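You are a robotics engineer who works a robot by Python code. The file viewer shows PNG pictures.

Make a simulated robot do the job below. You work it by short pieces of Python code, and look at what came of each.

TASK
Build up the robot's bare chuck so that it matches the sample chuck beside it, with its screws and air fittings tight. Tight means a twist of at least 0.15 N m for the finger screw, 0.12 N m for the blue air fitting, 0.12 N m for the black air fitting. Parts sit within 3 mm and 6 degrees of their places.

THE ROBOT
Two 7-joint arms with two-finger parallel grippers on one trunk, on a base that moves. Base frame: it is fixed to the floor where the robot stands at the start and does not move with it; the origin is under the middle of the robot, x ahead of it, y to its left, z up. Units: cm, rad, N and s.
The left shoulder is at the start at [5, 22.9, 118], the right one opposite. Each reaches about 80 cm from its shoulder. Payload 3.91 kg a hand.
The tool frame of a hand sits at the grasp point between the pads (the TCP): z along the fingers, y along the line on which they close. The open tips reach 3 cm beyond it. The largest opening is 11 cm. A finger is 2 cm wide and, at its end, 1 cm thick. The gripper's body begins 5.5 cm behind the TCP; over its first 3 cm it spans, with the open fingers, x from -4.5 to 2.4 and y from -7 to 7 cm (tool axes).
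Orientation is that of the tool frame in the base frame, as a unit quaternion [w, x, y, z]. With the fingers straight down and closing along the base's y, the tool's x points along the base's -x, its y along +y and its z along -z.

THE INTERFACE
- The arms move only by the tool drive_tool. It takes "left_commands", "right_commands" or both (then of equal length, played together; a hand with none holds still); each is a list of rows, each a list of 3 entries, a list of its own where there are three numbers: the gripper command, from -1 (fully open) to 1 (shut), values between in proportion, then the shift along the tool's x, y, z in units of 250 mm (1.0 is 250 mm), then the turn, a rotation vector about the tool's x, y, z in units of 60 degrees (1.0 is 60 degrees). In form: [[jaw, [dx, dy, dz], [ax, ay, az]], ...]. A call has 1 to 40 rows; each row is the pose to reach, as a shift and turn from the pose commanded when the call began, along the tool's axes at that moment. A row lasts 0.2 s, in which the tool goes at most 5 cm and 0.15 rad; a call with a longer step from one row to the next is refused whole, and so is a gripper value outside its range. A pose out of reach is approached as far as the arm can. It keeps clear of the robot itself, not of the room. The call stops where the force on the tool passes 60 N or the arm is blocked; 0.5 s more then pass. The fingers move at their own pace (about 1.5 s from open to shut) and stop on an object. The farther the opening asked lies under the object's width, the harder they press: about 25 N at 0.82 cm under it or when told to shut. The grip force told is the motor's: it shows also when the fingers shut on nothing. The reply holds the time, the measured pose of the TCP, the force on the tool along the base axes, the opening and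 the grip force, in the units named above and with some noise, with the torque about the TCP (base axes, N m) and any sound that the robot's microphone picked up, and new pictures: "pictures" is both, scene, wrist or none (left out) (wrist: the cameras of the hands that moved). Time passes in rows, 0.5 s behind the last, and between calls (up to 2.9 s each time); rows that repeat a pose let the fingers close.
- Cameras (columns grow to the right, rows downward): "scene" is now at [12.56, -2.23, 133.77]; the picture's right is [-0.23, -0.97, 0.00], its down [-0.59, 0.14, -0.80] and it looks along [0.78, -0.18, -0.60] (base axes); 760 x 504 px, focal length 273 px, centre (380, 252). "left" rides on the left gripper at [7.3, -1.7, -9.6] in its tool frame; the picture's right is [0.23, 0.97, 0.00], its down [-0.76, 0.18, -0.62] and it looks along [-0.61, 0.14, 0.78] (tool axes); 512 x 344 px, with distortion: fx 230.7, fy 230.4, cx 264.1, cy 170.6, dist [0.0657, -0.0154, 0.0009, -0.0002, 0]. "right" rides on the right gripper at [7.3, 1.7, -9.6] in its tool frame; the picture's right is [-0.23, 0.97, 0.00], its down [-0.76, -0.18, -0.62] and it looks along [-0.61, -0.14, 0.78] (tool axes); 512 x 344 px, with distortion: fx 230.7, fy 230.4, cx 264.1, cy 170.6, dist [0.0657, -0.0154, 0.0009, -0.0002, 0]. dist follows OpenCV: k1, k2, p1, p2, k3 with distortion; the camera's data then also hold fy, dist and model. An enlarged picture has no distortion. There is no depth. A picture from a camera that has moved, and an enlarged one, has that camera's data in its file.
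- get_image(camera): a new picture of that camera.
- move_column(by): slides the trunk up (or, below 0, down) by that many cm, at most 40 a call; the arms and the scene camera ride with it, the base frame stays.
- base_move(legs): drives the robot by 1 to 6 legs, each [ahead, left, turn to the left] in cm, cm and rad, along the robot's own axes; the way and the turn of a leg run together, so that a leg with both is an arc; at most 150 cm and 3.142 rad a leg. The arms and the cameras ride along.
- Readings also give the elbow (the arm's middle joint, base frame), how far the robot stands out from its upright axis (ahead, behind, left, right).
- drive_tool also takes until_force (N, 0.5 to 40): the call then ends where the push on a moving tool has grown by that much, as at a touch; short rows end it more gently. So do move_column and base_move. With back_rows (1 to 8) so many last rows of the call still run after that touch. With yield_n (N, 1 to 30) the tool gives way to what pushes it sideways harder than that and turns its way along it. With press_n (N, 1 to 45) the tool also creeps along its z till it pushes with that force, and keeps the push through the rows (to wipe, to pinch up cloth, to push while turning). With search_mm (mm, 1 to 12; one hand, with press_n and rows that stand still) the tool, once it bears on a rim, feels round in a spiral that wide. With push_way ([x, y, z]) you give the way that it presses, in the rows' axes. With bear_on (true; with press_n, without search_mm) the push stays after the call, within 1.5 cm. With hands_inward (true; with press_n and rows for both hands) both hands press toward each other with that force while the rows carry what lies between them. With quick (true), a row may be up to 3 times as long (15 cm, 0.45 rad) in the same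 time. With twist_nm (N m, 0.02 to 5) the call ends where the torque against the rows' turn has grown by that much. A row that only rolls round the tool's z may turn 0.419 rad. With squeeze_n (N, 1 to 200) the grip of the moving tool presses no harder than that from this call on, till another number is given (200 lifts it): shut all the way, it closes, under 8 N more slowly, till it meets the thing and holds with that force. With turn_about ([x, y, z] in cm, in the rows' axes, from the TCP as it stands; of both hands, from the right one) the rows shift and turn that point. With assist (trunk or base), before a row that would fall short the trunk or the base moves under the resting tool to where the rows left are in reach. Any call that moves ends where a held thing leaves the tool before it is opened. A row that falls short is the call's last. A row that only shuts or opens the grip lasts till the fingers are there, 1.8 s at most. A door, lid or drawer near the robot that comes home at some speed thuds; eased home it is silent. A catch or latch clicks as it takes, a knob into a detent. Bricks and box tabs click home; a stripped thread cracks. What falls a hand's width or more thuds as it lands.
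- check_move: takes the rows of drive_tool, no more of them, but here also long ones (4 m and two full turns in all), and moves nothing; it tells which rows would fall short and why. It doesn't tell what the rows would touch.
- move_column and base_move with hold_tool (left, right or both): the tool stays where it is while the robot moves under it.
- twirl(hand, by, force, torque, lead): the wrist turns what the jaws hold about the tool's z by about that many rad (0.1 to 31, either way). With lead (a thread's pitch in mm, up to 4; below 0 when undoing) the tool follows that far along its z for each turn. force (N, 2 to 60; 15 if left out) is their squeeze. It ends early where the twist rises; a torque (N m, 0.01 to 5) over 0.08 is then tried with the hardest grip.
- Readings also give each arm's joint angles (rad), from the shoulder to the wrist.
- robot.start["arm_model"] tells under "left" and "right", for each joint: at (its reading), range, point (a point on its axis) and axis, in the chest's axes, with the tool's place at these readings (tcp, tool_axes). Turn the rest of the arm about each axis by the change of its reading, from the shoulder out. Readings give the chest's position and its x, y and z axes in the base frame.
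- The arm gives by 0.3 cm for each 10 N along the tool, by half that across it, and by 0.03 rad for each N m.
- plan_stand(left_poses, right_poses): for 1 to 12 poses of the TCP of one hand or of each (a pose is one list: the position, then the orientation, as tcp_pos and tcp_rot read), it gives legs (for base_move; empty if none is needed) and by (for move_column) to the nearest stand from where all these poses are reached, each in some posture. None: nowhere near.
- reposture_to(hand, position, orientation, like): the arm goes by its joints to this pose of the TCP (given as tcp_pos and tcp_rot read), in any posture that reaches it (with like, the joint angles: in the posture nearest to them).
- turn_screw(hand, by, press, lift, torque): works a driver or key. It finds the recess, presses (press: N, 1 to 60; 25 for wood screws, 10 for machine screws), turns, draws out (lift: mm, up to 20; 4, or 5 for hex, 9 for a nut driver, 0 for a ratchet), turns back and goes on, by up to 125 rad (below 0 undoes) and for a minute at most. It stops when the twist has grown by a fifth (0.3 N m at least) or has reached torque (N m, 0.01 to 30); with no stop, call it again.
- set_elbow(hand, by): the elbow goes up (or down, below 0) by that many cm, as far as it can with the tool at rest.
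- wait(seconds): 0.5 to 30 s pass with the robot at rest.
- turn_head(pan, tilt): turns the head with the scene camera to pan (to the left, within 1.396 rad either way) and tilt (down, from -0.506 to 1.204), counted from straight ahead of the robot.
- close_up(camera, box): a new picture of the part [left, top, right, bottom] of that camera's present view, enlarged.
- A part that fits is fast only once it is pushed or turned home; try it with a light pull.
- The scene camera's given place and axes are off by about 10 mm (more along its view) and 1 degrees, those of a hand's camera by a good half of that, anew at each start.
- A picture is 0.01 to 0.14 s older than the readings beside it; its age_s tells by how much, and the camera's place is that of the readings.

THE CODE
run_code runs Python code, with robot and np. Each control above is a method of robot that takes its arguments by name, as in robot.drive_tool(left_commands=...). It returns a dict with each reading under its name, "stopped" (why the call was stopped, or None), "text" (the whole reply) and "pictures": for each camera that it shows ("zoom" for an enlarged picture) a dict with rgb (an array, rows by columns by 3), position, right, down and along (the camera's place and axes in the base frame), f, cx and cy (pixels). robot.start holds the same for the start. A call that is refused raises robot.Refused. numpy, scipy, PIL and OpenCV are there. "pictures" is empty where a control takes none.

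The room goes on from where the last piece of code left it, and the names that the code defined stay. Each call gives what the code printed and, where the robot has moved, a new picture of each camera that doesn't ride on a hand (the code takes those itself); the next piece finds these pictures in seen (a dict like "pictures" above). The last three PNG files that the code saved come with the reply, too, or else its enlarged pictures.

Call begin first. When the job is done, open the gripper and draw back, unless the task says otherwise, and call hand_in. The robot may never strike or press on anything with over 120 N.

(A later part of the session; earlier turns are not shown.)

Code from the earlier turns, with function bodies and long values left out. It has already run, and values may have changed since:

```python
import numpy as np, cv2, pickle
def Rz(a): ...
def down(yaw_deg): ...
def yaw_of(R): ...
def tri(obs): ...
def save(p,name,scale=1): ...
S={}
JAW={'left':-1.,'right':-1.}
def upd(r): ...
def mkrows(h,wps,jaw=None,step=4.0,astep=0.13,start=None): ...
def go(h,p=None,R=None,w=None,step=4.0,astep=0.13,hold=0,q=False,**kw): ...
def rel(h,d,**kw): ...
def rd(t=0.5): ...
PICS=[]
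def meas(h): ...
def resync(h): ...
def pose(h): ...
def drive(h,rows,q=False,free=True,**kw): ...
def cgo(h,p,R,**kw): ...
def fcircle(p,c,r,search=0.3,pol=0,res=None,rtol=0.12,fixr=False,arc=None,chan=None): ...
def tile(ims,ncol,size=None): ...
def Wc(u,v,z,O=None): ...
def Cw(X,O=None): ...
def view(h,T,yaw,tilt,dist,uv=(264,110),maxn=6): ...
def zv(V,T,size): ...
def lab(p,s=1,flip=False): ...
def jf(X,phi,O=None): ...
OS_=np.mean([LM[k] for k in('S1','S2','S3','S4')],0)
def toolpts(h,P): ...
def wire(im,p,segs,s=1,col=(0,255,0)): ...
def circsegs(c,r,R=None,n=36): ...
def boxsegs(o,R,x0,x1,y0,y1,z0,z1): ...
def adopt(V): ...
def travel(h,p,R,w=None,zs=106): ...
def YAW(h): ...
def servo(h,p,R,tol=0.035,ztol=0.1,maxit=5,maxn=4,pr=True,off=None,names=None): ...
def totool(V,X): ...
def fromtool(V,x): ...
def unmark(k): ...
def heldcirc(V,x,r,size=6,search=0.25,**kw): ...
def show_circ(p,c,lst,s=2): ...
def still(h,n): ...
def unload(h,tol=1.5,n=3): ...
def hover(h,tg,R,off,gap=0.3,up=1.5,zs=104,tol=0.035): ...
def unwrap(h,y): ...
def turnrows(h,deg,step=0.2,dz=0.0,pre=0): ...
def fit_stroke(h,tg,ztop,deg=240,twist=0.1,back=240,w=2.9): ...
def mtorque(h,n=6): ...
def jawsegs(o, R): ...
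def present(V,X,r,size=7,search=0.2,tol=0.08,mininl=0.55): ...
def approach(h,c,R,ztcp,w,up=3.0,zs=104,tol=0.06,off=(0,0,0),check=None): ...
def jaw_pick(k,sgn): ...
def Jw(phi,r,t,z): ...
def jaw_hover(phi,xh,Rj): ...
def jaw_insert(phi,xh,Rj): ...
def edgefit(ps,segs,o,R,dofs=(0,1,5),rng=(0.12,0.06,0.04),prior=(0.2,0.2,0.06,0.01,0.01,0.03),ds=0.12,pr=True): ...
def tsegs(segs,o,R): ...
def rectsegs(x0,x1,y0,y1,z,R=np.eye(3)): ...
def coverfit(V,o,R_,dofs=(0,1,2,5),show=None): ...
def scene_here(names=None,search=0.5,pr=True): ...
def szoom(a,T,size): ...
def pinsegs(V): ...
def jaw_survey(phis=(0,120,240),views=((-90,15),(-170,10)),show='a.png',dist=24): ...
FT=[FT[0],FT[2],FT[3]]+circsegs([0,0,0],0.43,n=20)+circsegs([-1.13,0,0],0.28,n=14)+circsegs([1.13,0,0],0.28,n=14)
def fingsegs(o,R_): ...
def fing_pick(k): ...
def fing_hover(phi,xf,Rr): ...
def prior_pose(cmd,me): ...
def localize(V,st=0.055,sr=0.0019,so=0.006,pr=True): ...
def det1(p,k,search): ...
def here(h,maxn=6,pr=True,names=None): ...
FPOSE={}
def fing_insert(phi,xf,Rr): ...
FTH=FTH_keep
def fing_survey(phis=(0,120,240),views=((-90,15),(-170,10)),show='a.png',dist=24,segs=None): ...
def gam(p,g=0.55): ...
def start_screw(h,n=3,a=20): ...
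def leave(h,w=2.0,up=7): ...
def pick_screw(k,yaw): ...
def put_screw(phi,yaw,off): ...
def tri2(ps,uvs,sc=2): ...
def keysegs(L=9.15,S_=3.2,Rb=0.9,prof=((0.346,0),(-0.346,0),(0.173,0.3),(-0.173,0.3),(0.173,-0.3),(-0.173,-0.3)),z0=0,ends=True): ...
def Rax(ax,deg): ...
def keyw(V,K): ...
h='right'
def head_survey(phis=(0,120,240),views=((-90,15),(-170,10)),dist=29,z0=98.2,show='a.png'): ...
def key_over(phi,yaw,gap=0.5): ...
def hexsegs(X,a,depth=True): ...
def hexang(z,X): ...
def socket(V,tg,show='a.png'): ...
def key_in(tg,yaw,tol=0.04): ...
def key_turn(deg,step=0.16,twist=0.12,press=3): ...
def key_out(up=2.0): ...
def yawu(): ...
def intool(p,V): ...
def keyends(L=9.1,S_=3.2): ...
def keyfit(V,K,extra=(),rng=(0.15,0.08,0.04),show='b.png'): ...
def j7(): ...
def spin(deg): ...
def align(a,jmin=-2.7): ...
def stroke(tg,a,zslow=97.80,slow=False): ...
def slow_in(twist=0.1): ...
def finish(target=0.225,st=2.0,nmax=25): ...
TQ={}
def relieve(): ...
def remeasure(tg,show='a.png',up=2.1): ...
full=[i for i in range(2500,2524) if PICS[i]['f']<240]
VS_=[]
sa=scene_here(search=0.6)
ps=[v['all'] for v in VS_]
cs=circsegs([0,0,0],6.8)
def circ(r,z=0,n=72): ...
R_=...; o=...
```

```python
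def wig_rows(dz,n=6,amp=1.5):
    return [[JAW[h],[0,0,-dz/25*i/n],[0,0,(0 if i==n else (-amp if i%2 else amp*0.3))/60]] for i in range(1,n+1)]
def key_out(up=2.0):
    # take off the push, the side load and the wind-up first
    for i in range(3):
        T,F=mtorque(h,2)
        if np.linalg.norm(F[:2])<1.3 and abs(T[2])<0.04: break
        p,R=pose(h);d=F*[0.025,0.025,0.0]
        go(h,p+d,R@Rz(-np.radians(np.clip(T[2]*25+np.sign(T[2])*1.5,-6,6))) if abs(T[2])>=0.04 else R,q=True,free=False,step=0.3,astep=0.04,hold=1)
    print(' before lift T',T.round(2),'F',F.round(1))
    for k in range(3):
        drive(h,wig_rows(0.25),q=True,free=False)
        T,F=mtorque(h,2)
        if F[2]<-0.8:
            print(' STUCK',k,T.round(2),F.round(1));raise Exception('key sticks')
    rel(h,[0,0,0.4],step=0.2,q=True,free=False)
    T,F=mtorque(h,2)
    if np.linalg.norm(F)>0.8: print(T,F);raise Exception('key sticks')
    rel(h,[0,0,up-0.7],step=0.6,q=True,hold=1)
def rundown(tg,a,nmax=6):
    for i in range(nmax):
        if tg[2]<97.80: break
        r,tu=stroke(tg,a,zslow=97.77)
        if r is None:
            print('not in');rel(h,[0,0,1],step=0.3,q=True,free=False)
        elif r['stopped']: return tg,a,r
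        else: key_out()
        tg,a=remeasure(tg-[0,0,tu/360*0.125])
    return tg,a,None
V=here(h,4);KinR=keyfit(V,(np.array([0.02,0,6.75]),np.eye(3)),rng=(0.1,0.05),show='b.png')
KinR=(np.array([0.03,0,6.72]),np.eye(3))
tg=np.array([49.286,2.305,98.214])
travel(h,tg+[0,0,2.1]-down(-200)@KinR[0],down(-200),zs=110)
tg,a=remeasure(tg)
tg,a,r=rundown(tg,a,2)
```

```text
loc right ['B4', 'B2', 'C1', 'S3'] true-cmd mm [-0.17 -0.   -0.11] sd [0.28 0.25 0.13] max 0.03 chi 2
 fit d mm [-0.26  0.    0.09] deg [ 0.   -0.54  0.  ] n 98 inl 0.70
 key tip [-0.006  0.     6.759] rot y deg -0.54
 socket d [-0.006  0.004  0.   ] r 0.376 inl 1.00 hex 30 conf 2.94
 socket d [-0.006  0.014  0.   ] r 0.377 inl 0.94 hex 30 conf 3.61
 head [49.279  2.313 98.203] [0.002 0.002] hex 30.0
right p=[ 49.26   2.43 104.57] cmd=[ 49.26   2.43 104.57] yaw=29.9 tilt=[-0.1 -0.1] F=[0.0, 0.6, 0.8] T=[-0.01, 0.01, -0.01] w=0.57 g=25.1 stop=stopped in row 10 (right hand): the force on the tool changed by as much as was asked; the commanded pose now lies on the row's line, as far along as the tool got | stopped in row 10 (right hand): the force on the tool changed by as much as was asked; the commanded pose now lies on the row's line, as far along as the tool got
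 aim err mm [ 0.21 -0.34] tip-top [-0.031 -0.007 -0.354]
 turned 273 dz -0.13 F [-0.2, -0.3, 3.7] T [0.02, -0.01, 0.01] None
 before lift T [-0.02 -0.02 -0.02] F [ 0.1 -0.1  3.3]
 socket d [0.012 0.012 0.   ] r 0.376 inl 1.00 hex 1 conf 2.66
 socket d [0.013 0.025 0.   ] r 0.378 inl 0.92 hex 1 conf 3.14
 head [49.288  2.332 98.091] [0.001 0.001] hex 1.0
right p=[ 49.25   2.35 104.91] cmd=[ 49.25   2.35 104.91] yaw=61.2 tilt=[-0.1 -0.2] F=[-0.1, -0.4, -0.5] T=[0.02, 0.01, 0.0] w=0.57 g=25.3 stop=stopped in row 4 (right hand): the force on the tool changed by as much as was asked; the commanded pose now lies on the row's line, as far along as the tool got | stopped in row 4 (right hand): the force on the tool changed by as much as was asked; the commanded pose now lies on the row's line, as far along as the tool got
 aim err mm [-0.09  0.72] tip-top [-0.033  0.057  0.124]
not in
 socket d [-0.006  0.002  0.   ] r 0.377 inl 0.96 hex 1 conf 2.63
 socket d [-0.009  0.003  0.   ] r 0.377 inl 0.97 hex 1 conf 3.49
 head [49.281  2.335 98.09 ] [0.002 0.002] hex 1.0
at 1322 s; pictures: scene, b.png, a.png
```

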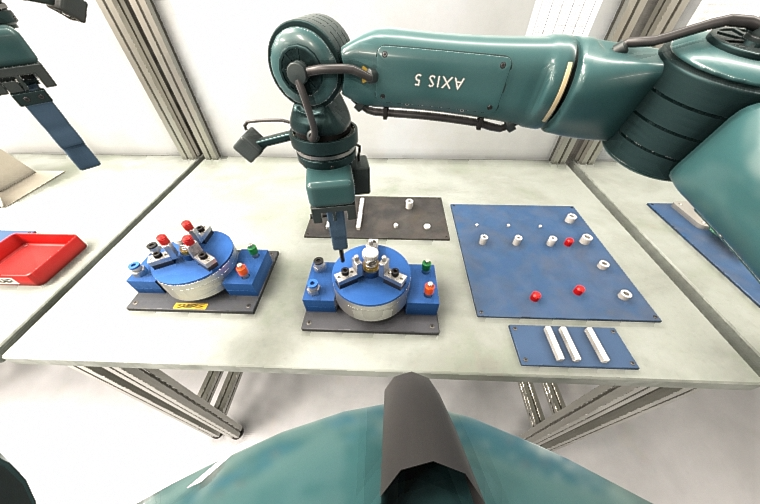

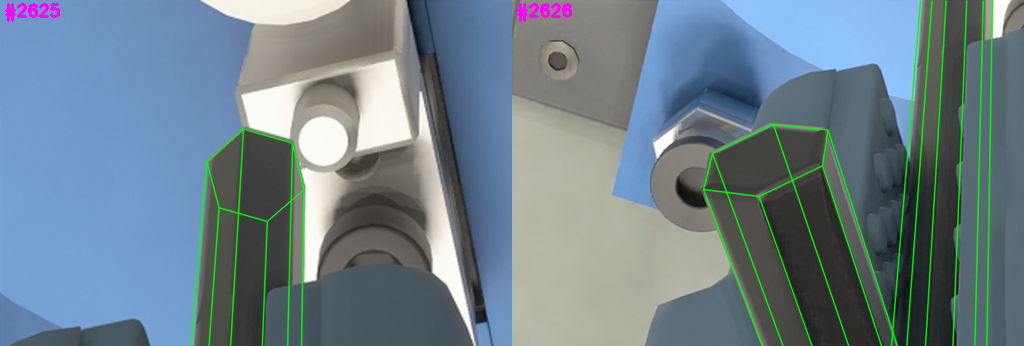

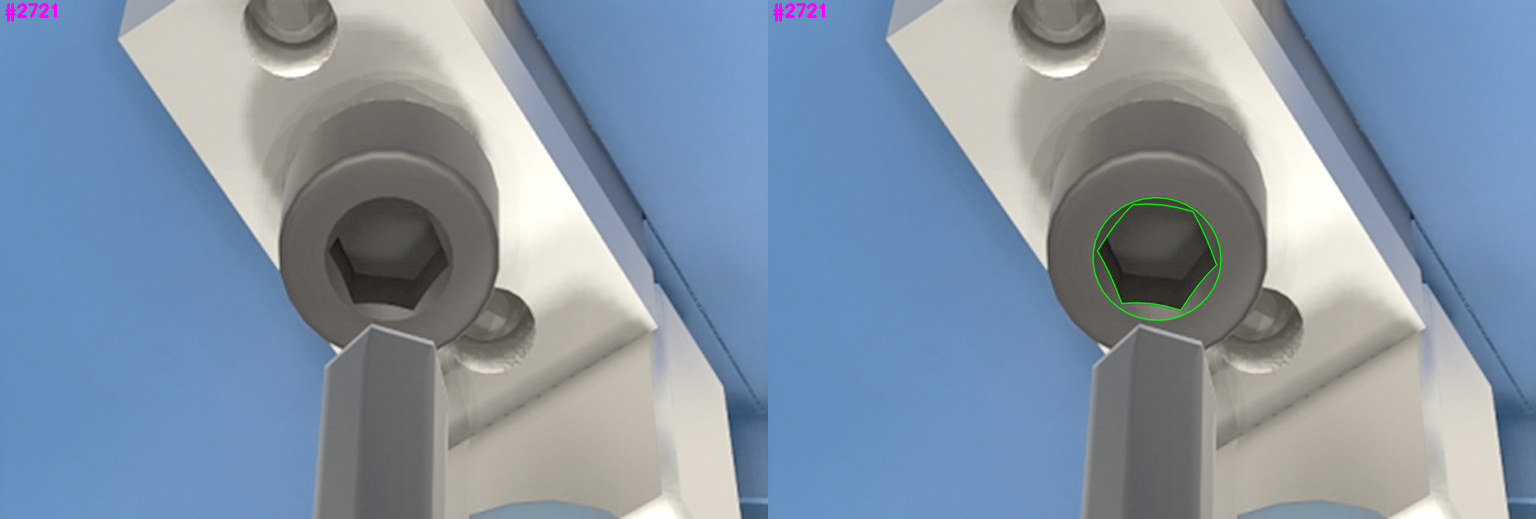

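```python
KinR=(np.array([0.0,0,6.82]),np.eye(3))
print(S['right_joint angles'],S['right_elbow'])
def key_in(tg,yaw,tol=0.035):
    R=down(yaw);off=KinR[0]
    r=cgo(h,tg+[0,0,0.3]-R@off,R,q=True,hold=1,step=0.5,free=False)
    for att in range(3):
        V=servo(h,tg+[0,0,0.3],R,off=off,tol=tol,maxit=6,pr=False)
        e=fromtool(V,off)-tg
        p,R1=pose(h);rows=mkrows(h,[(p+[0,0,-0.95],R1)],None,0.1,0.1)
        r=upd(robot.drive_tool(right_commands=rows,until_force=3));resync(h)
        V=here(h,4,pr=False);t=fromtool(V,off);adopt(V)
        print(' aim err mm',(e[:2]*10).round(2),'tip-top',(t-tg).round(3),'stop' if r['stopped'] else '')
        if t[2]-tg[2]<-0.35 or att==2: break
        go(h,tg+[0,0,0.3]-R@off,R,q=True,hold=1,step=0.3,free=False)
    return V,t
def align(a,jmin=-2.6):
    y=yaw_of(pose(h)[1]);room=np.degrees(j7()-jmin);d=room-((y+room-a)%60)
    spin(-d);return y+d
tg,a,r=rundown(tg,a,5)
```

```text
[1.756, 0.026, -1.536, 1.484, -1.388, 1.621, -0.318] [48.98, -27.5, 123.87]
 aim err mm [-0.03  0.16] tip-top [-0.017  0.058 -0.449] stop
 turned 303 dz -0.14 F [1.2, -1.0, 2.5] T [-0.08, -0.02, 0.01] None
 before lift T [-0.06 -0.02  0.  ] F [ 0.2 -0.7  2.9]
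 socket d [-0.015  0.061  0.   ] r 0.376 inl 1.00 hex 2 conf 2.67
 socket d [-0.017  0.047  0.   ] r 0.378 inl 0.94 hex 2 conf 3.16
 head [49.268  2.388 98.003] [0. 0.] hex 2.0
 aim err mm [ 0.01 -0.15] tip-top [ 0.02  -0.012 -0.471] stop
 turned 304 dz -0.15 F [0.1, -1.9, 2.6] T [-0.13, -0.03, 0.01] None
 before lift T [-0.02 -0.02  0.01] F [0.1 0.  2.4]
 STUCK 0 [-0.04 -0.02  0.01] [ 0.3 -0.7 -1.3]
Traceback (most recent call last):
  File "code158", line 19, in <module>
    tg,a,r=rundown(tg,a,5)
           ~~~~~~~^^^^^^^^
  File "code157", line 27, in rundown
    else: key_out()
          ~~~~~~~^^
  File "code157", line 15, in key_out
    print(' STUCK',k,T.round(2),F.round(1));raise Exception('key sticks')
                                            ^^^^^^^^^^^^^^^^^^^^^^^^^^^^^
Exception: key sticks
at 1372 s; pictures: scene, a.png
```

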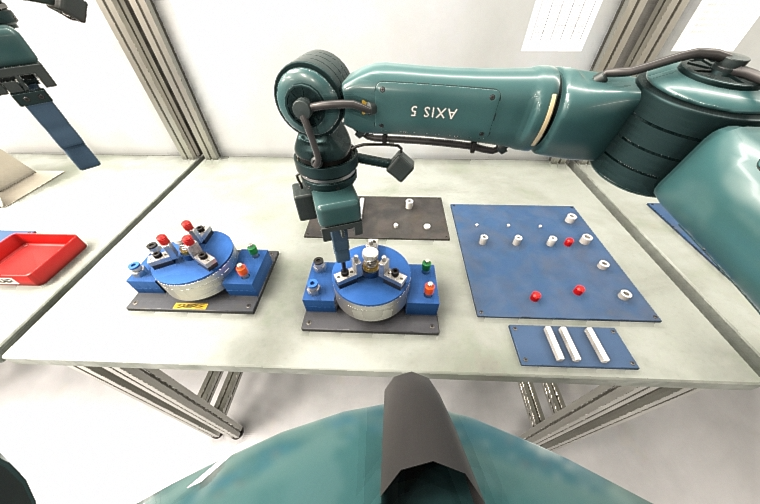

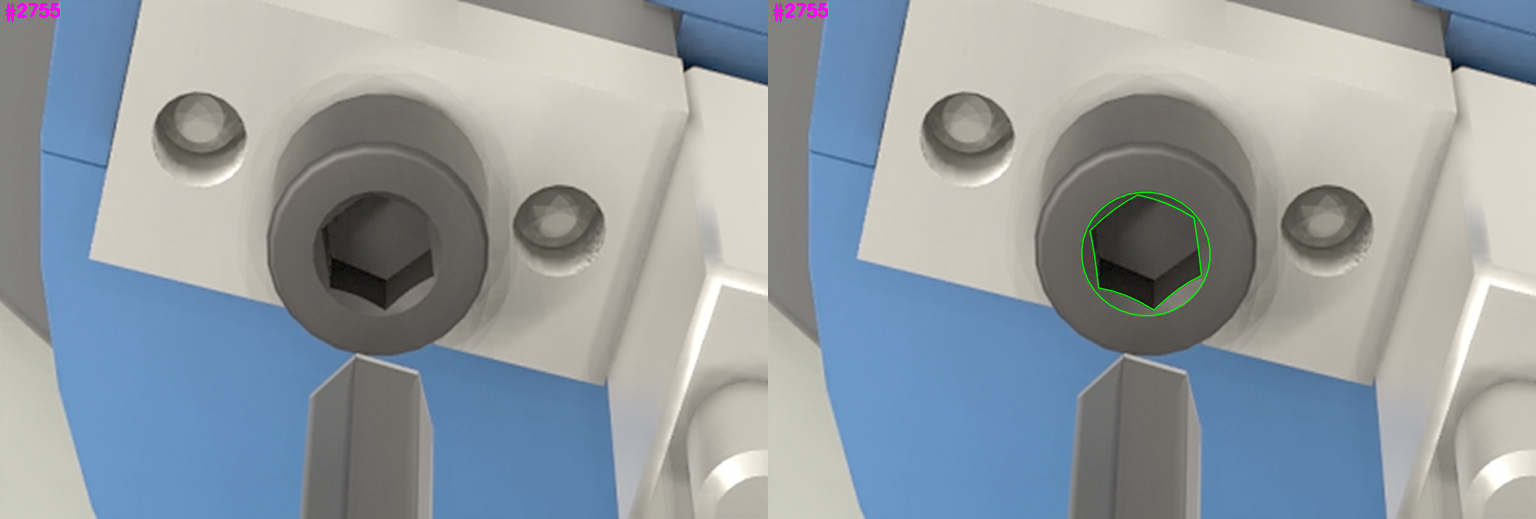

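```python
tgB=tg.copy() if False else np.array([49.28,2.37,97.9])
V=here(h,4);print('tip',fromtool(V,KinR[0])-tgB)
z=zv(V,tgB,6);im1=show_circ(gam(z),tgB,[(0.375,tgB[2]),(0.65,tgB[2]-0.03)],1.5)
for i in range(2):
    drive(h,[[JAW[h],[0,0,0],[0,0,x/60]] for x in(-2.5,-2.5,0.5,0.5,-2,-2)],q=True,free=False)
    print(mtorque(h,3))
V=here(h,4);print('tip',fromtool(V,KinR[0])-tgB)
z=zv(V,tgB,6);im2=show_circ(gam(z),tgB,[(0.375,tgB[2]),(0.65,tgB[2]-0.03)],1.5)
save(np.hstack([im1,im2]),'a.png')
```

```text
loc right ['kf2', 'B1', 'B2', 'C1'] true-cmd mm [-0.11  0.26 -1.15] sd [0.14 0.17 0.16] max 0.02 chi 2
tip [-0.002  0.031 -0.315]
(array([-0.01 ,  0.007, -0.007]), array([-0.083, -0.117, -0.293]))
(array([-0.007, -0.013,  0.013]), array([-0.167,  0.25 , -0.09 ]))
loc right ['kf2', 'B1', 'B2', 'C1'] true-cmd mm [-0.08  0.05 -1.32] sd [0.14 0.17 0.16] max 0.04 chi 2
tip [-0.001  0.016 -0.332]
at 1378 s; pictures: scene, a.png
```

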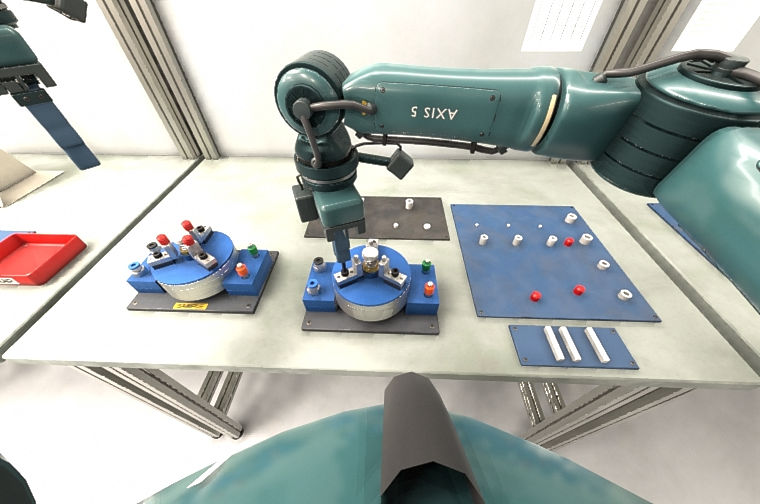

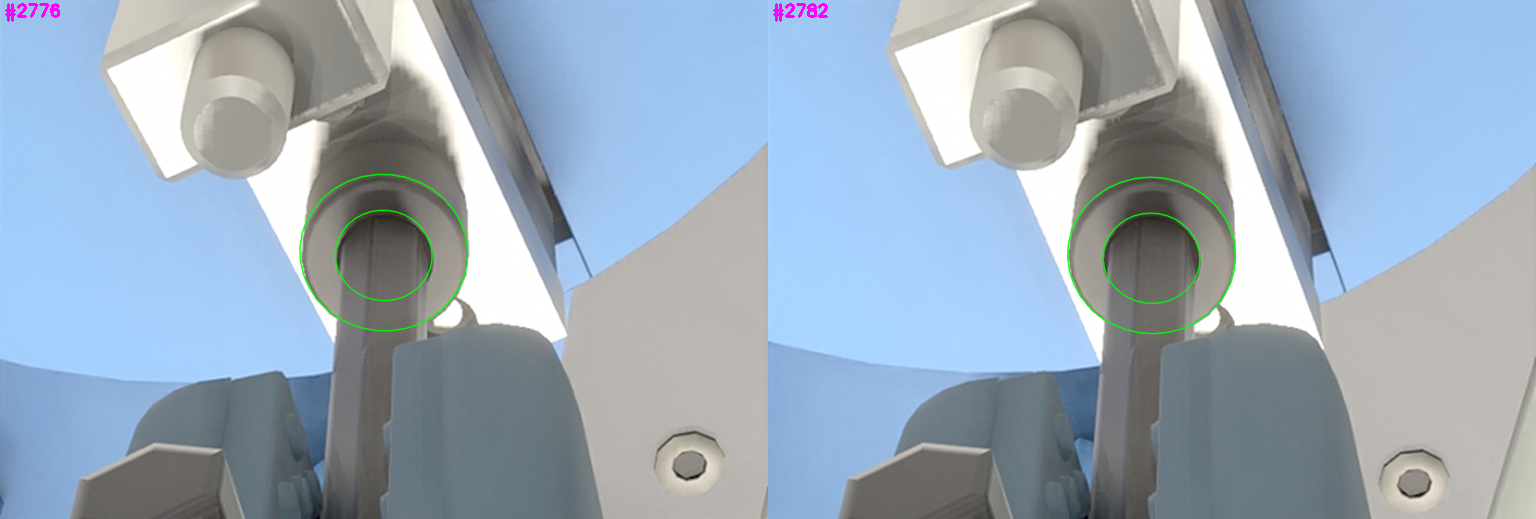

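```python
def key_out(up=2.0,back=2.5):
    for i in range(4):
        T,F=mtorque(h,2)
        if np.linalg.norm(F[:2])<1.3 and T[2]<0.04: break
        p,R=pose(h);d=F*[0.025,0.025,0.0]
        go(h,p+d,R@Rz(-np.radians(np.clip(T[2]*22,0.5,5))) if T[2]>=0.04 else R,q=True,free=False,step=0.3,astep=0.04,hold=1)
    if back: drive(h,turnrows(h,-back,step=0.03),q=True,free=False)
    log=[]
    for k in range(4):
        drive(h,wig_rows(0.2,n=4,amp=1.0),q=True,free=False)
        for w_ in(-1.5,2.5,-3,4,None):
            T,F=mtorque(h,2);log.append(round(F[2],1))
            if F[2]>-0.7: break
            if w_ is None: print(' STUCK',k,T.round(2),F.round(1));raise Exception('key sticks')
            p,R=pose(h);go(h,p+F*[0.02,0.02,0],R@Rz(np.radians(w_)),q=True,free=False,step=0.3,astep=0.04,hold=1)
    rel(h,[0,0,0.3],step=0.2,q=True,free=False)
    T,F=mtorque(h,2);print(' out',[float(x) for x in log],F.round(1))
    if np.linalg.norm(F)>0.8: print(T,F);raise Exception('key sticks')
    rel(h,[0,0,up-0.6],step=0.6,q=True,hold=1)
key_out(back=0)
tg,a=remeasure(tgB)
tg,a,r=rundown(tg,a,3)
def seat(tg,a):
    for i in range(3):
        y=align(a);V,t=key_in(tg,y);assert t[2]-tg[2]<-0.35
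        r,tot=slow_in()
        if r is not None: return tg-[0,0,tot/360*0.125]
        key_out();tg,a=remeasure(tg-[0,0,tot/360*0.125])
    raise Exception('no seat')
if r is None: tg=seat(tg,a)
print(tg,j7(),mtorque(h,3))
```

```text
out [-0.5, -0.2, 0.0, -0.3] [-0.1 -0.1 -0.5]
 socket d [-0.023  0.026  0.   ] r 0.376 inl 1.00 hex 3 conf 2.48
 socket d [-0.019  0.03   0.   ] r 0.378 inl 0.97 hex 3 conf 3.04
 head [49.258  2.398 97.894] [0.002 0.002] hex 3.0
 aim err mm [0.27 0.15] tip-top [-0.013 -0.001 -0.459] 
 turned 245 dz -0.09 F [0.5, 0.0, 3.5] T [-0.03, 0.0, 0.06] None
 out [-0.1, 0.0, -0.3, -0.2] [ 0.   0.  -0.3]
 socket d [-0.004 -0.007  0.   ] r 0.376 inl 1.00 hex 2 conf 2.59
 socket d [-0.003 -0.007  0.   ] r 0.377 inl 0.93 hex 1 conf 3.13
 head [49.254  2.391 97.809] [0.001 0.001] hex 1.5
 aim err mm [0.24 0.19] tip-top [ 0.032 -0.01  -0.459] 
 turned 111 dz -0.04 F [-0.5, -1.5, 2.8] T [-0.01, 0.04, -0.03] None
 out [-0.4, -0.3, -0.6, -0.2] [ 0.1  0.1 -0.4]
 socket d [ 0.048 -0.09   0.   ] r 0.378 inl 0.94 hex 14 conf 2.78
 socket d [ 0.03  -0.088  0.   ] r 0.377 inl 0.94 hex 14 conf 3.13
 head [49.295  2.304 97.79 ] [0.004 0.004] hex 14.0
 aim err mm [-0.44  0.67] tip-top [-0.008  0.013 -0.473] 
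right p=[ 49.25   2.35 104.1 ] cmd=[ 49.25   2.35 104.1 ] yaw=-93.5 tilt=[0.  0.2] F=[-0.5, 0.2, 0.9] T=[0.0, 0.0, 0.02] w=0.57 g=25.2 stop=stopped in row 33 (right hand): the torque grew by the amount asked; the commanded pose is now the measured one | stopped in row 33 (right hand): the torque grew by the amount asked; the commanded pose is now the measured one
 turned 108 dz -0.04 F [-0.5, 0.2, 0.9] T [0.0, 0.0, 0.02] stopped in row 33 (right hand): the torque grew by the amount asked; the commanded pose is now the measured one
[49.295  2.304 97.752] 0.126 (array([-0.01 ,  0.003,  0.037]), array([-0.11 , -0.327, -0.29 ]))
at 1465 s; pictures: scene, a.png
```

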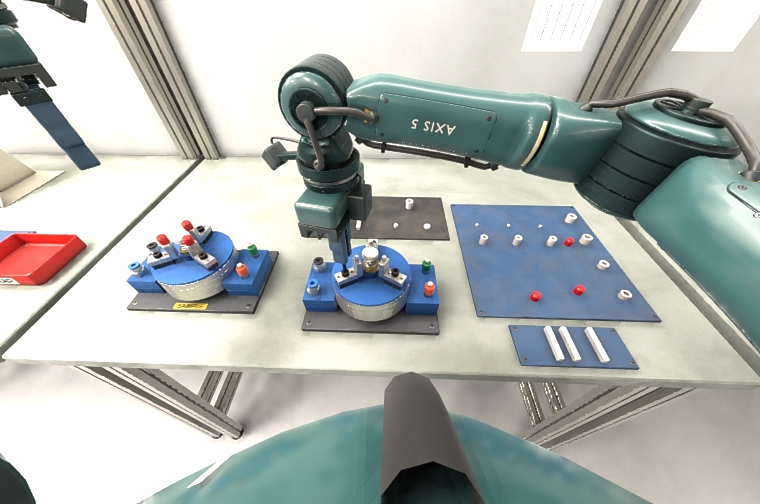

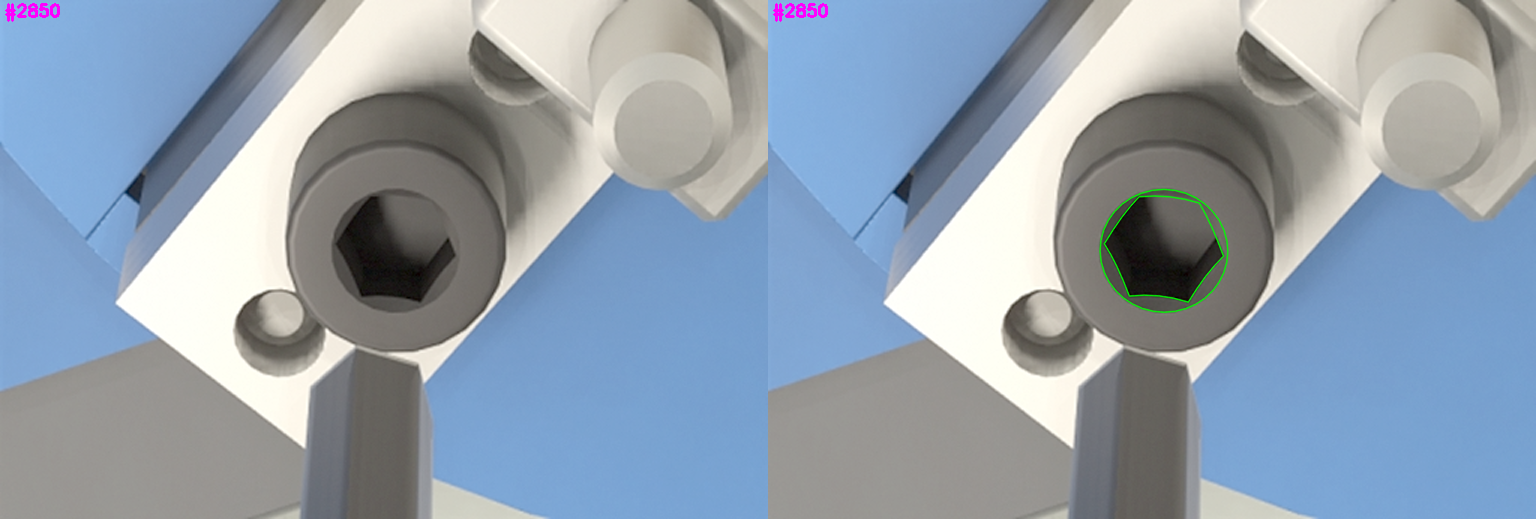

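```python
TQ[120]=finish(target=0.232,st=4,nmax=18)
yB=yaw_of(meas(h)[1]);print('yaw',yB,yB%60)
key_out()
tgB,aB=remeasure(tg);print(jf(tgB,120))
```

```text
4.0 deg Tz 0.100 Txy [ 0.04 -0.01] F [-0.3 -0.1 -0.2] w 0.57 []
8.0 deg Tz 0.083 Txy [ 0.04 -0.02] F [-0.2 -0.   0.1] w 0.57 []
12.0 deg Tz 0.107 Txy [ 0.03 -0.04] F [-0.1 -0.1 -0. ] w 0.57 []
16.0 deg Tz 0.117 Txy [ 0.02 -0.03] F [-0.3 -0.  -0.2] w 0.57 []
20.0 deg Tz 0.127 Txy [ 0.03 -0.09] F [-0.1  0.   0. ] w 0.57 []
24.0 deg Tz 0.133 Txy [-0.   -0.03] F [-0.2  0.2  0.1] w 0.57 []
28.0 deg Tz 0.180 Txy [ 0.   -0.02] F [-0.8 -0.2 -0.2] w 0.57 []
32.0 deg Tz 0.163 Txy [ 0.09 -0.12] F [-0.1 -0.1  0. ] w 0.57 []
36.0 deg Tz 0.170 Txy [-0.   -0.03] F [-0.2 -0.2  0.4] w 0.57 []
40.0 deg Tz 0.170 Txy [ 0.01 -0.08] F [-0.1  0.1 -0. ] w 0.57 []
44.0 deg Tz 0.180 Txy [ 0.02 -0.13] F [ 0.4 -0.1  0.3] w 0.57 []
48.0 deg Tz 0.183 Txy [-0.    0.01] F [-0.2  0.1  0. ] w 0.57 []
52.0 deg Tz 0.173 Txy [-0.02 -0.08] F [-0.4 -0.2  0.2] w 0.58 []
56.0 deg Tz 0.173 Txy [ 0.   -0.17] F [ 0.4 -0.1  0. ] w 0.58 []
60.0 deg Tz 0.210 Txy [-0.02 -0.11] F [-0.9 -0.1  0. ] w 0.6 []
64.0 deg Tz 0.213 Txy [-0.15  0.01] F [-1.7 -1.4 -0.1] w 0.61 []
68.0 deg Tz 0.257 Txy [-0.02 -0.19] F [0.2 0.2 2.4] w 0.61 []
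held [-0.035 -0.194  0.232] [0.1 0.2 2.6]
yaw -161.35798711372453 18.642012886275467
 out [-0.0, -0.3, -0.4, -0.3] [ 0.   0.1 -0.1]
 socket d [-0.041  0.019  0.   ] r 0.377 inl 0.90 hex 31 conf 3.18
 socket d [-0.048  0.023  0.   ] r 0.377 inl 0.96 hex 31 conf 2.69
 head [49.251  2.324 97.743] [0.001 0.001] hex 31.0
[ 4.65   0.018 97.743]
at 1533 s; pictures: scene, a.png
```

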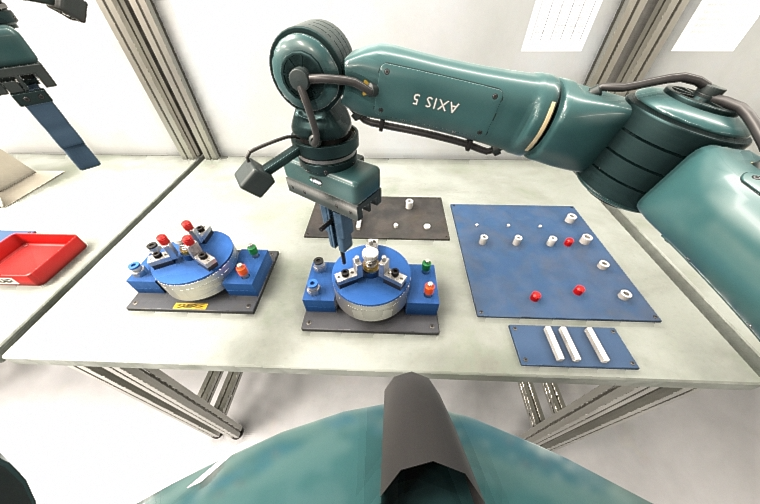

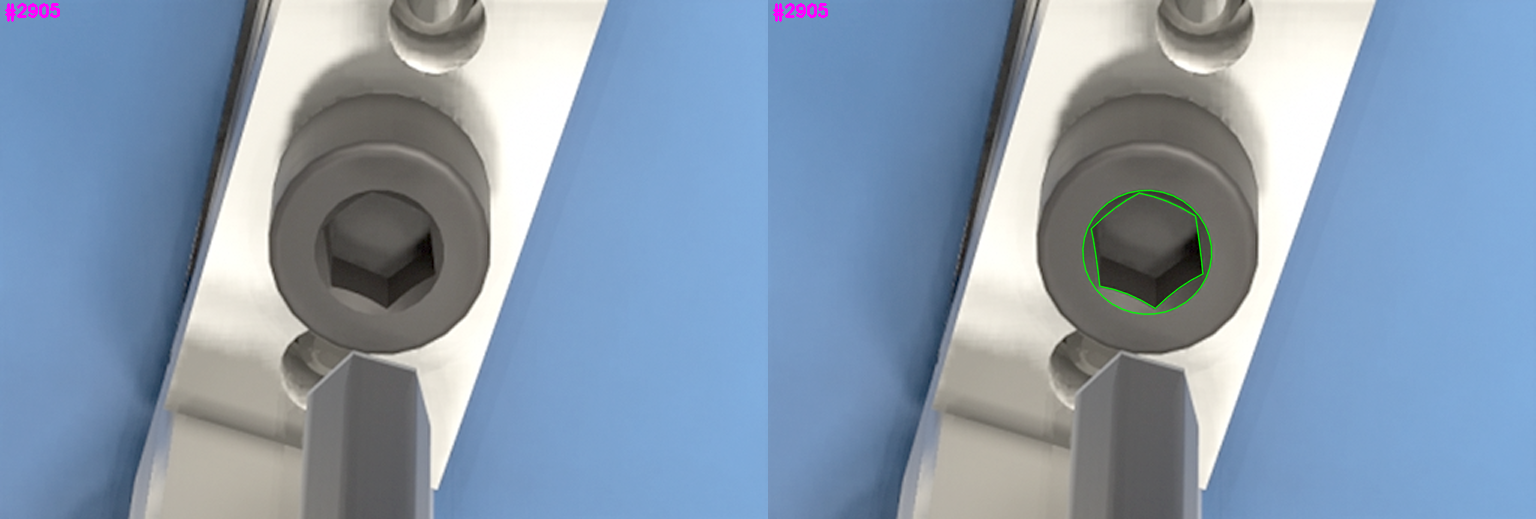

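```python
V=here(h,4);K2=keyfit(V,KinR,rng=(0.1,0.05),show='b.png')
tg=FPOSE[240][0].copy();tg[2]=98.2
y=yaw_of(pose(h)[1])
travel(h,tg+[0,0,2.1]-down(y)@KinR[0],down(y),zs=110)
print(S['right_joint angles'],S['right_elbow'])
tg,a=remeasure(tg)
c1=robot.check_move(right_commands=turnrows(h,np.degrees(-2.6-j7()),step=0.3))['text'];c2=robot.check_move(right_commands=turnrows(h,np.degrees(2.72-j7()),step=0.3))['text'];print(c1,c2)
assert c1.startswith('every') and c2.startswith('every')
tg,a,r=rundown(tg,a,3)
```

```text
loc right ['bf2', 'kf2', 'B2', 'B4'] true-cmd mm [ 0.07  0.17 -0.1 ] sd [0.16 0.15 0.12] max 0.03 chi 4
 fit d mm [ 0.6   0.   -1.38] deg [ 0.   -0.21  0.  ] n 99 inl 0.76
 key tip [0.06  0.    6.682] rot y deg -0.21
[1.717, 0.286, -1.48, 1.719, -1.412, 1.681, -1.131] [49.53, -35.87, 122.39]
 socket d [-0.011  0.06   0.   ] r 0.377 inl 0.92 hex 30 conf 2.77
 socket d [-0.009  0.042  0.   ] r 0.377 inl 0.86 hex 30 conf 3.17
 head [50.602 -5.594 98.191] [0.008 0.008] hex 30.0
every row is in reach every row is in reach
 aim err mm [ 0.5  -0.16] tip-top [ 0.011  0.047 -0.442] stop
 turned 274 dz -0.12 F [-2.2, -0.7, 3.0] T [-0.04, 0.13, 0.04] None
 out [0.4, -0.3, 0.2, -0.4] [-0.2 -0.  -0.3]
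 socket d [0.012 0.014 0.   ] r 0.376 inl 1.00 hex 1 conf 2.82
 socket d [0.008 0.009 0.   ] r 0.378 inl 0.90 hex 1 conf 3.10
 head [50.614 -5.583 98.104] [0.001 0.001] hex 1.0
 aim err mm [-0.05  0.3 ] tip-top [ 0.    -0.004 -0.464] 
 turned 304 dz -0.02 F [0.2, -0.3, 3.3] T [0.02, 0.0, 0.04] None
 out [0.0, -0.3, -0.3, -0.3] [-0.4  0.3 -0.2]
 socket d [-0.001 -0.004  0.   ] r 0.376 inl 1.00 hex 1 conf 2.72
 socket d [-0.01  -0.005  0.   ] r 0.377 inl 0.90 hex 1 conf 3.07
 head [50.609 -5.587 98.002] [0.004 0.004] hex 1.0
 aim err mm [-0.1  -0.04] tip-top [-0.022 -0.005 -0.458] stop
 turned 304 dz -0.05 F [1.0, 0.8, 2.7] T [0.0, 0.0, 0.05] None
 out [-0.2, 0.0, -0.2, -0.2] [-0.1  0.1 -0.1]
 socket d [-0.044 -0.031  0.   ] r 0.376 inl 1.00 hex 1 conf 2.75
 socket d [-0.05  -0.013  0.   ] r 0.377 inl 0.89 hex 1 conf 3.13
 head [50.558 -5.608 97.874] [0.005 0.005] hex 1.0
at 1633 s; pictures: scene, b.png, a.png
```

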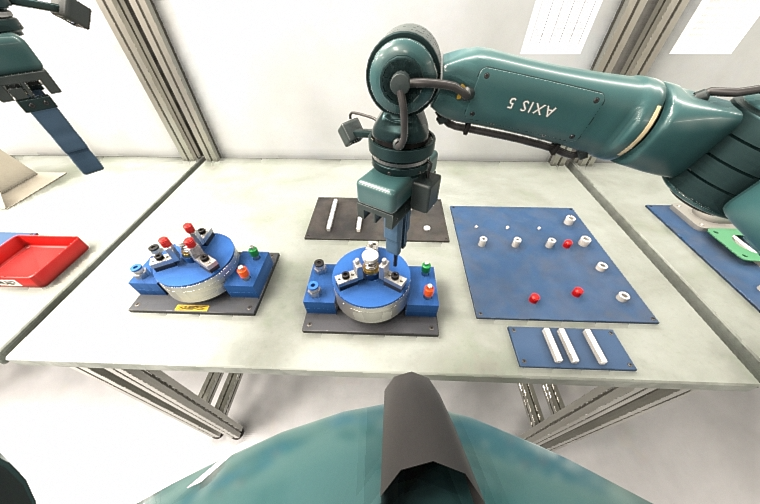

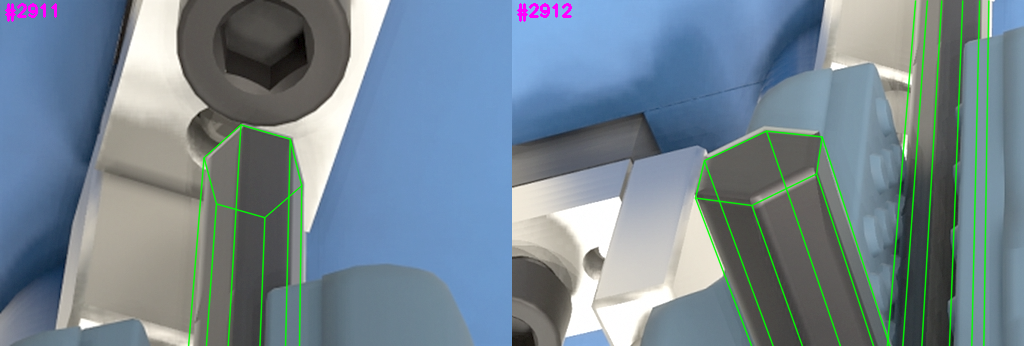

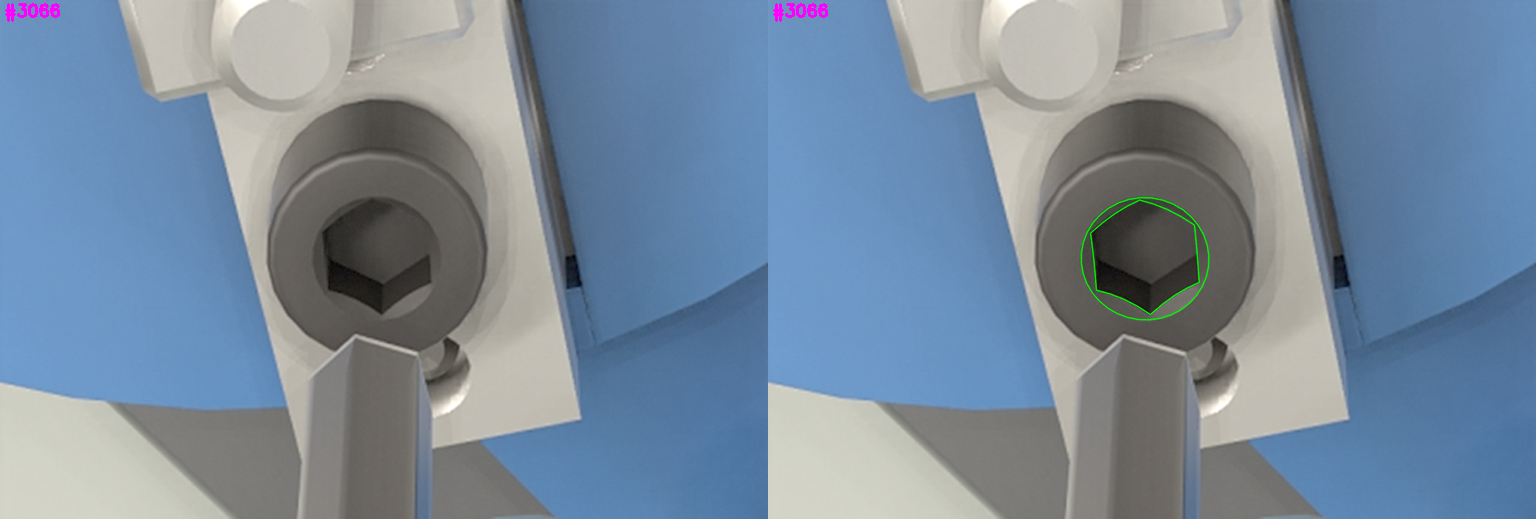

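```python
r,tu=stroke(tg,a,zslow=97.78)
assert r is not None
if not r['stopped']:
    key_out();tg,a=remeasure(tg-[0,0,tu/360*0.125])
    tg=seat(tg,a)
print(tg,j7(),mtorque(h,3))
```

```text
aim err mm [ 1.01 -0.45] tip-top [0.016 0.119 0.051] stop
 aim err mm [ 0.6  -0.19] tip-top [-0.035  0.053  0.039] stop
 aim err mm [-0.12  0.39] tip-top [ 0.008  0.004 -0.438] stop
 turned 272 dz 0.06 F [-0.1, 0.5, 2.3] T [-0.04, -0.03, -0.01] None
 out [-0.2, -0.6, -0.5, 0.0] [ 0.2  0.1 -0.2]
 socket d [0.041 0.037 0.   ] r 0.377 inl 1.00 hex 34 conf 2.89
 socket d [0.044 0.012 0.   ] r 0.377 inl 0.94 hex 34 conf 3.47
 head [50.605 -5.582 97.812] [0.003 0.003] hex 34.0
 aim err mm [ 0.41 -0.09] tip-top [ 0.069 -0.105  0.012] stop
 aim err mm [-0.11 -0.17] tip-top [ 0.02   0.029 -0.454] stop
 turned 130 dz -0.21 F [-1.0, -1.2, 2.5] T [-0.09, 0.08, 0.03] None
right p=[ 50.59  -5.61 104.01] cmd=[ 50.59  -5.61 104.01] yaw=-158.7 tilt=[-0.1  0.3] F=[-1.3, -1.0, 0.4] T=[-0.05, -0.03, 0.03] w=0.58 g=25.1 stop=stopped in row 20 (right hand): the torque grew by the amount asked; the commanded pose is now the measured one | stopped in row 20 (right hand): the torque grew by the amount asked; the commanded pose is now the measured one
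 turned 63 dz 0.00 F [-1.3, -1.0, 0.4] T [-0.05, -0.03, 0.03] stopped in row 20 (right hand): the torque grew by the amount asked; the commanded pose is now the measured one
[50.605 -5.582 97.746] 1.239 (array([-0.017, -0.017,  0.027]), array([-0.013, -0.42 , -0.05 ]))
at 1703 s; pictures: scene, a.png
```

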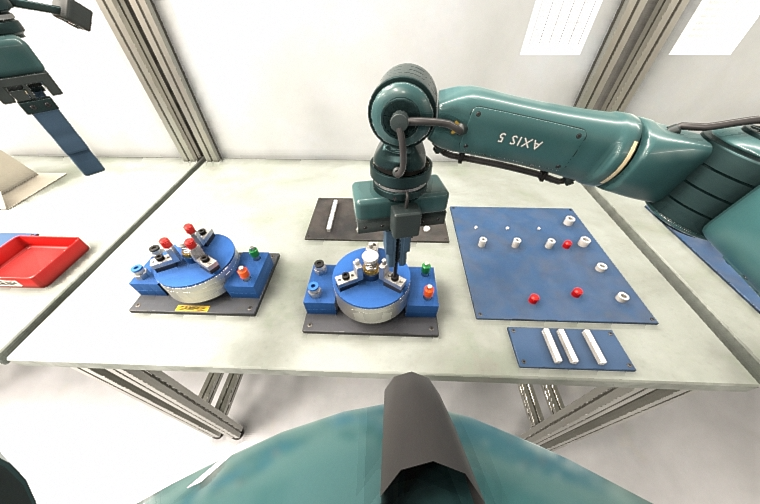

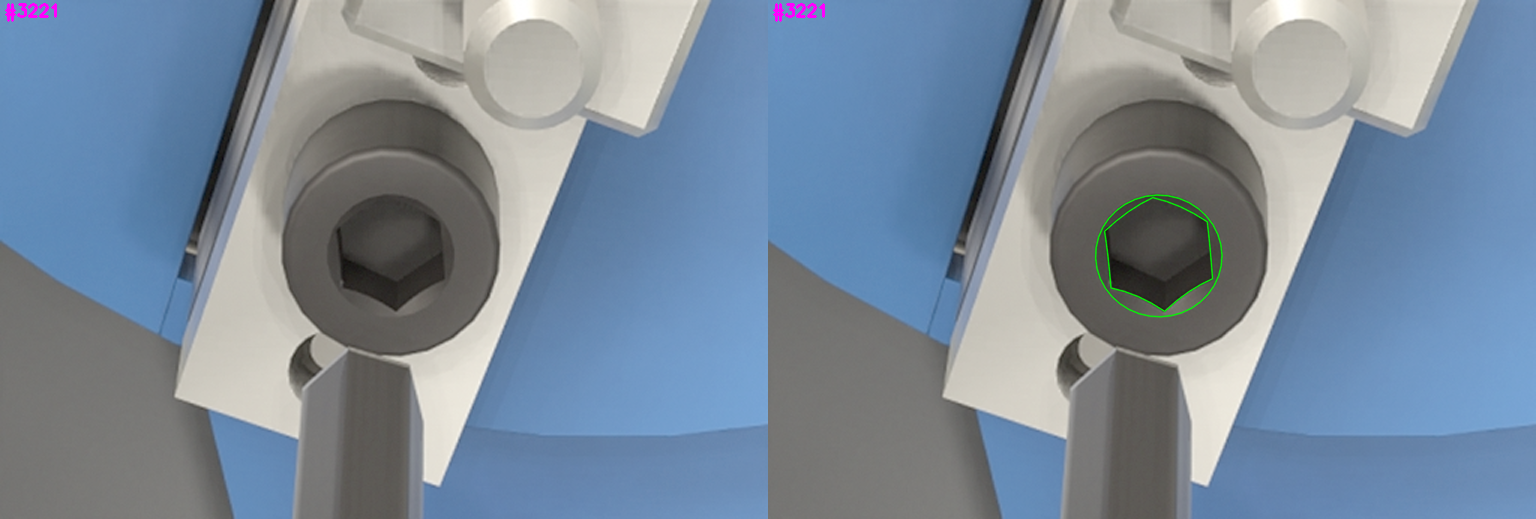

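```python
TQ[240]=finish(target=0.232,st=4,nmax=19)
yC=yaw_of(meas(h)[1]);print('yaw',yC,yC%60,j7())
key_out()
tgC,aC=remeasure(tg);print(jf(tgC,240))
```

```text
4.0 deg Tz 0.120 Txy [ 0.   -0.07] F [-0.4 -0.3  2.6] w 0.58 []
8.0 deg Tz 0.117 Txy [-0.1  -0.05] F [-0.  -1.2 -0.3] w 0.58 []
12.0 deg Tz 0.150 Txy [-0.16 -0.08] F [-0.  -2.4 -0.1] w 0.58 []
16.0 deg Tz 0.130 Txy [-0.03  0.09] F [-2.1 -1.  -0. ] w 0.58 []
20.0 deg Tz 0.120 Txy [-0.13 -0.06] F [-0.2 -2.1 -0.3] w 0.58 []
24.0 deg Tz 0.113 Txy [-0.09 -0.02] F [ 0.  -0.9 -0.1] w 0.58 []
28.0 deg Tz 0.160 Txy [-0.06 -0.06] F [-0.2  0.   0.1] w 0.58 []
32.0 deg Tz 0.160 Txy [-0.1 -0.1] F [-0.1 -0.2 -0.1] w 0.58 []
36.0 deg Tz 0.183 Txy [-0.04 -0.05] F [-0.4  0.2 -0.1] w 0.58 []
40.0 deg Tz 0.180 Txy [-0.06 -0.08] F [-0.2  0.3 -0.1] w 0.58 []
44.0 deg Tz 0.207 Txy [-0.2  -0.07] F [ 0.2 -2.6  0.3] w 0.59 []
48.0 deg Tz 0.237 Txy [-0.23  0.  ] F [-1.6 -1.5  2.1] w 0.59 []
held [-0.153  0.072  0.195] [-1.7 -1.7  2.5]
yaw 153.51160171998836 33.51160171998836 2.07
 out [-0.3, 0.4, -0.2, -0.2] [ 0.   0.1 -0.3]
 socket d [-0.009 -0.05   0.   ] r 0.376 inl 1.00 hex 44 conf 2.92
 socket d [-0.    -0.031  0.   ] r 0.377 inl 0.93 hex 45 conf 3.35
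 head [50.599 -5.625 97.73 ] [0.008 0.008] hex 44.5
[ 4.649  0.034 97.73 ]
at 1756 s; pictures: scene, a.png
```

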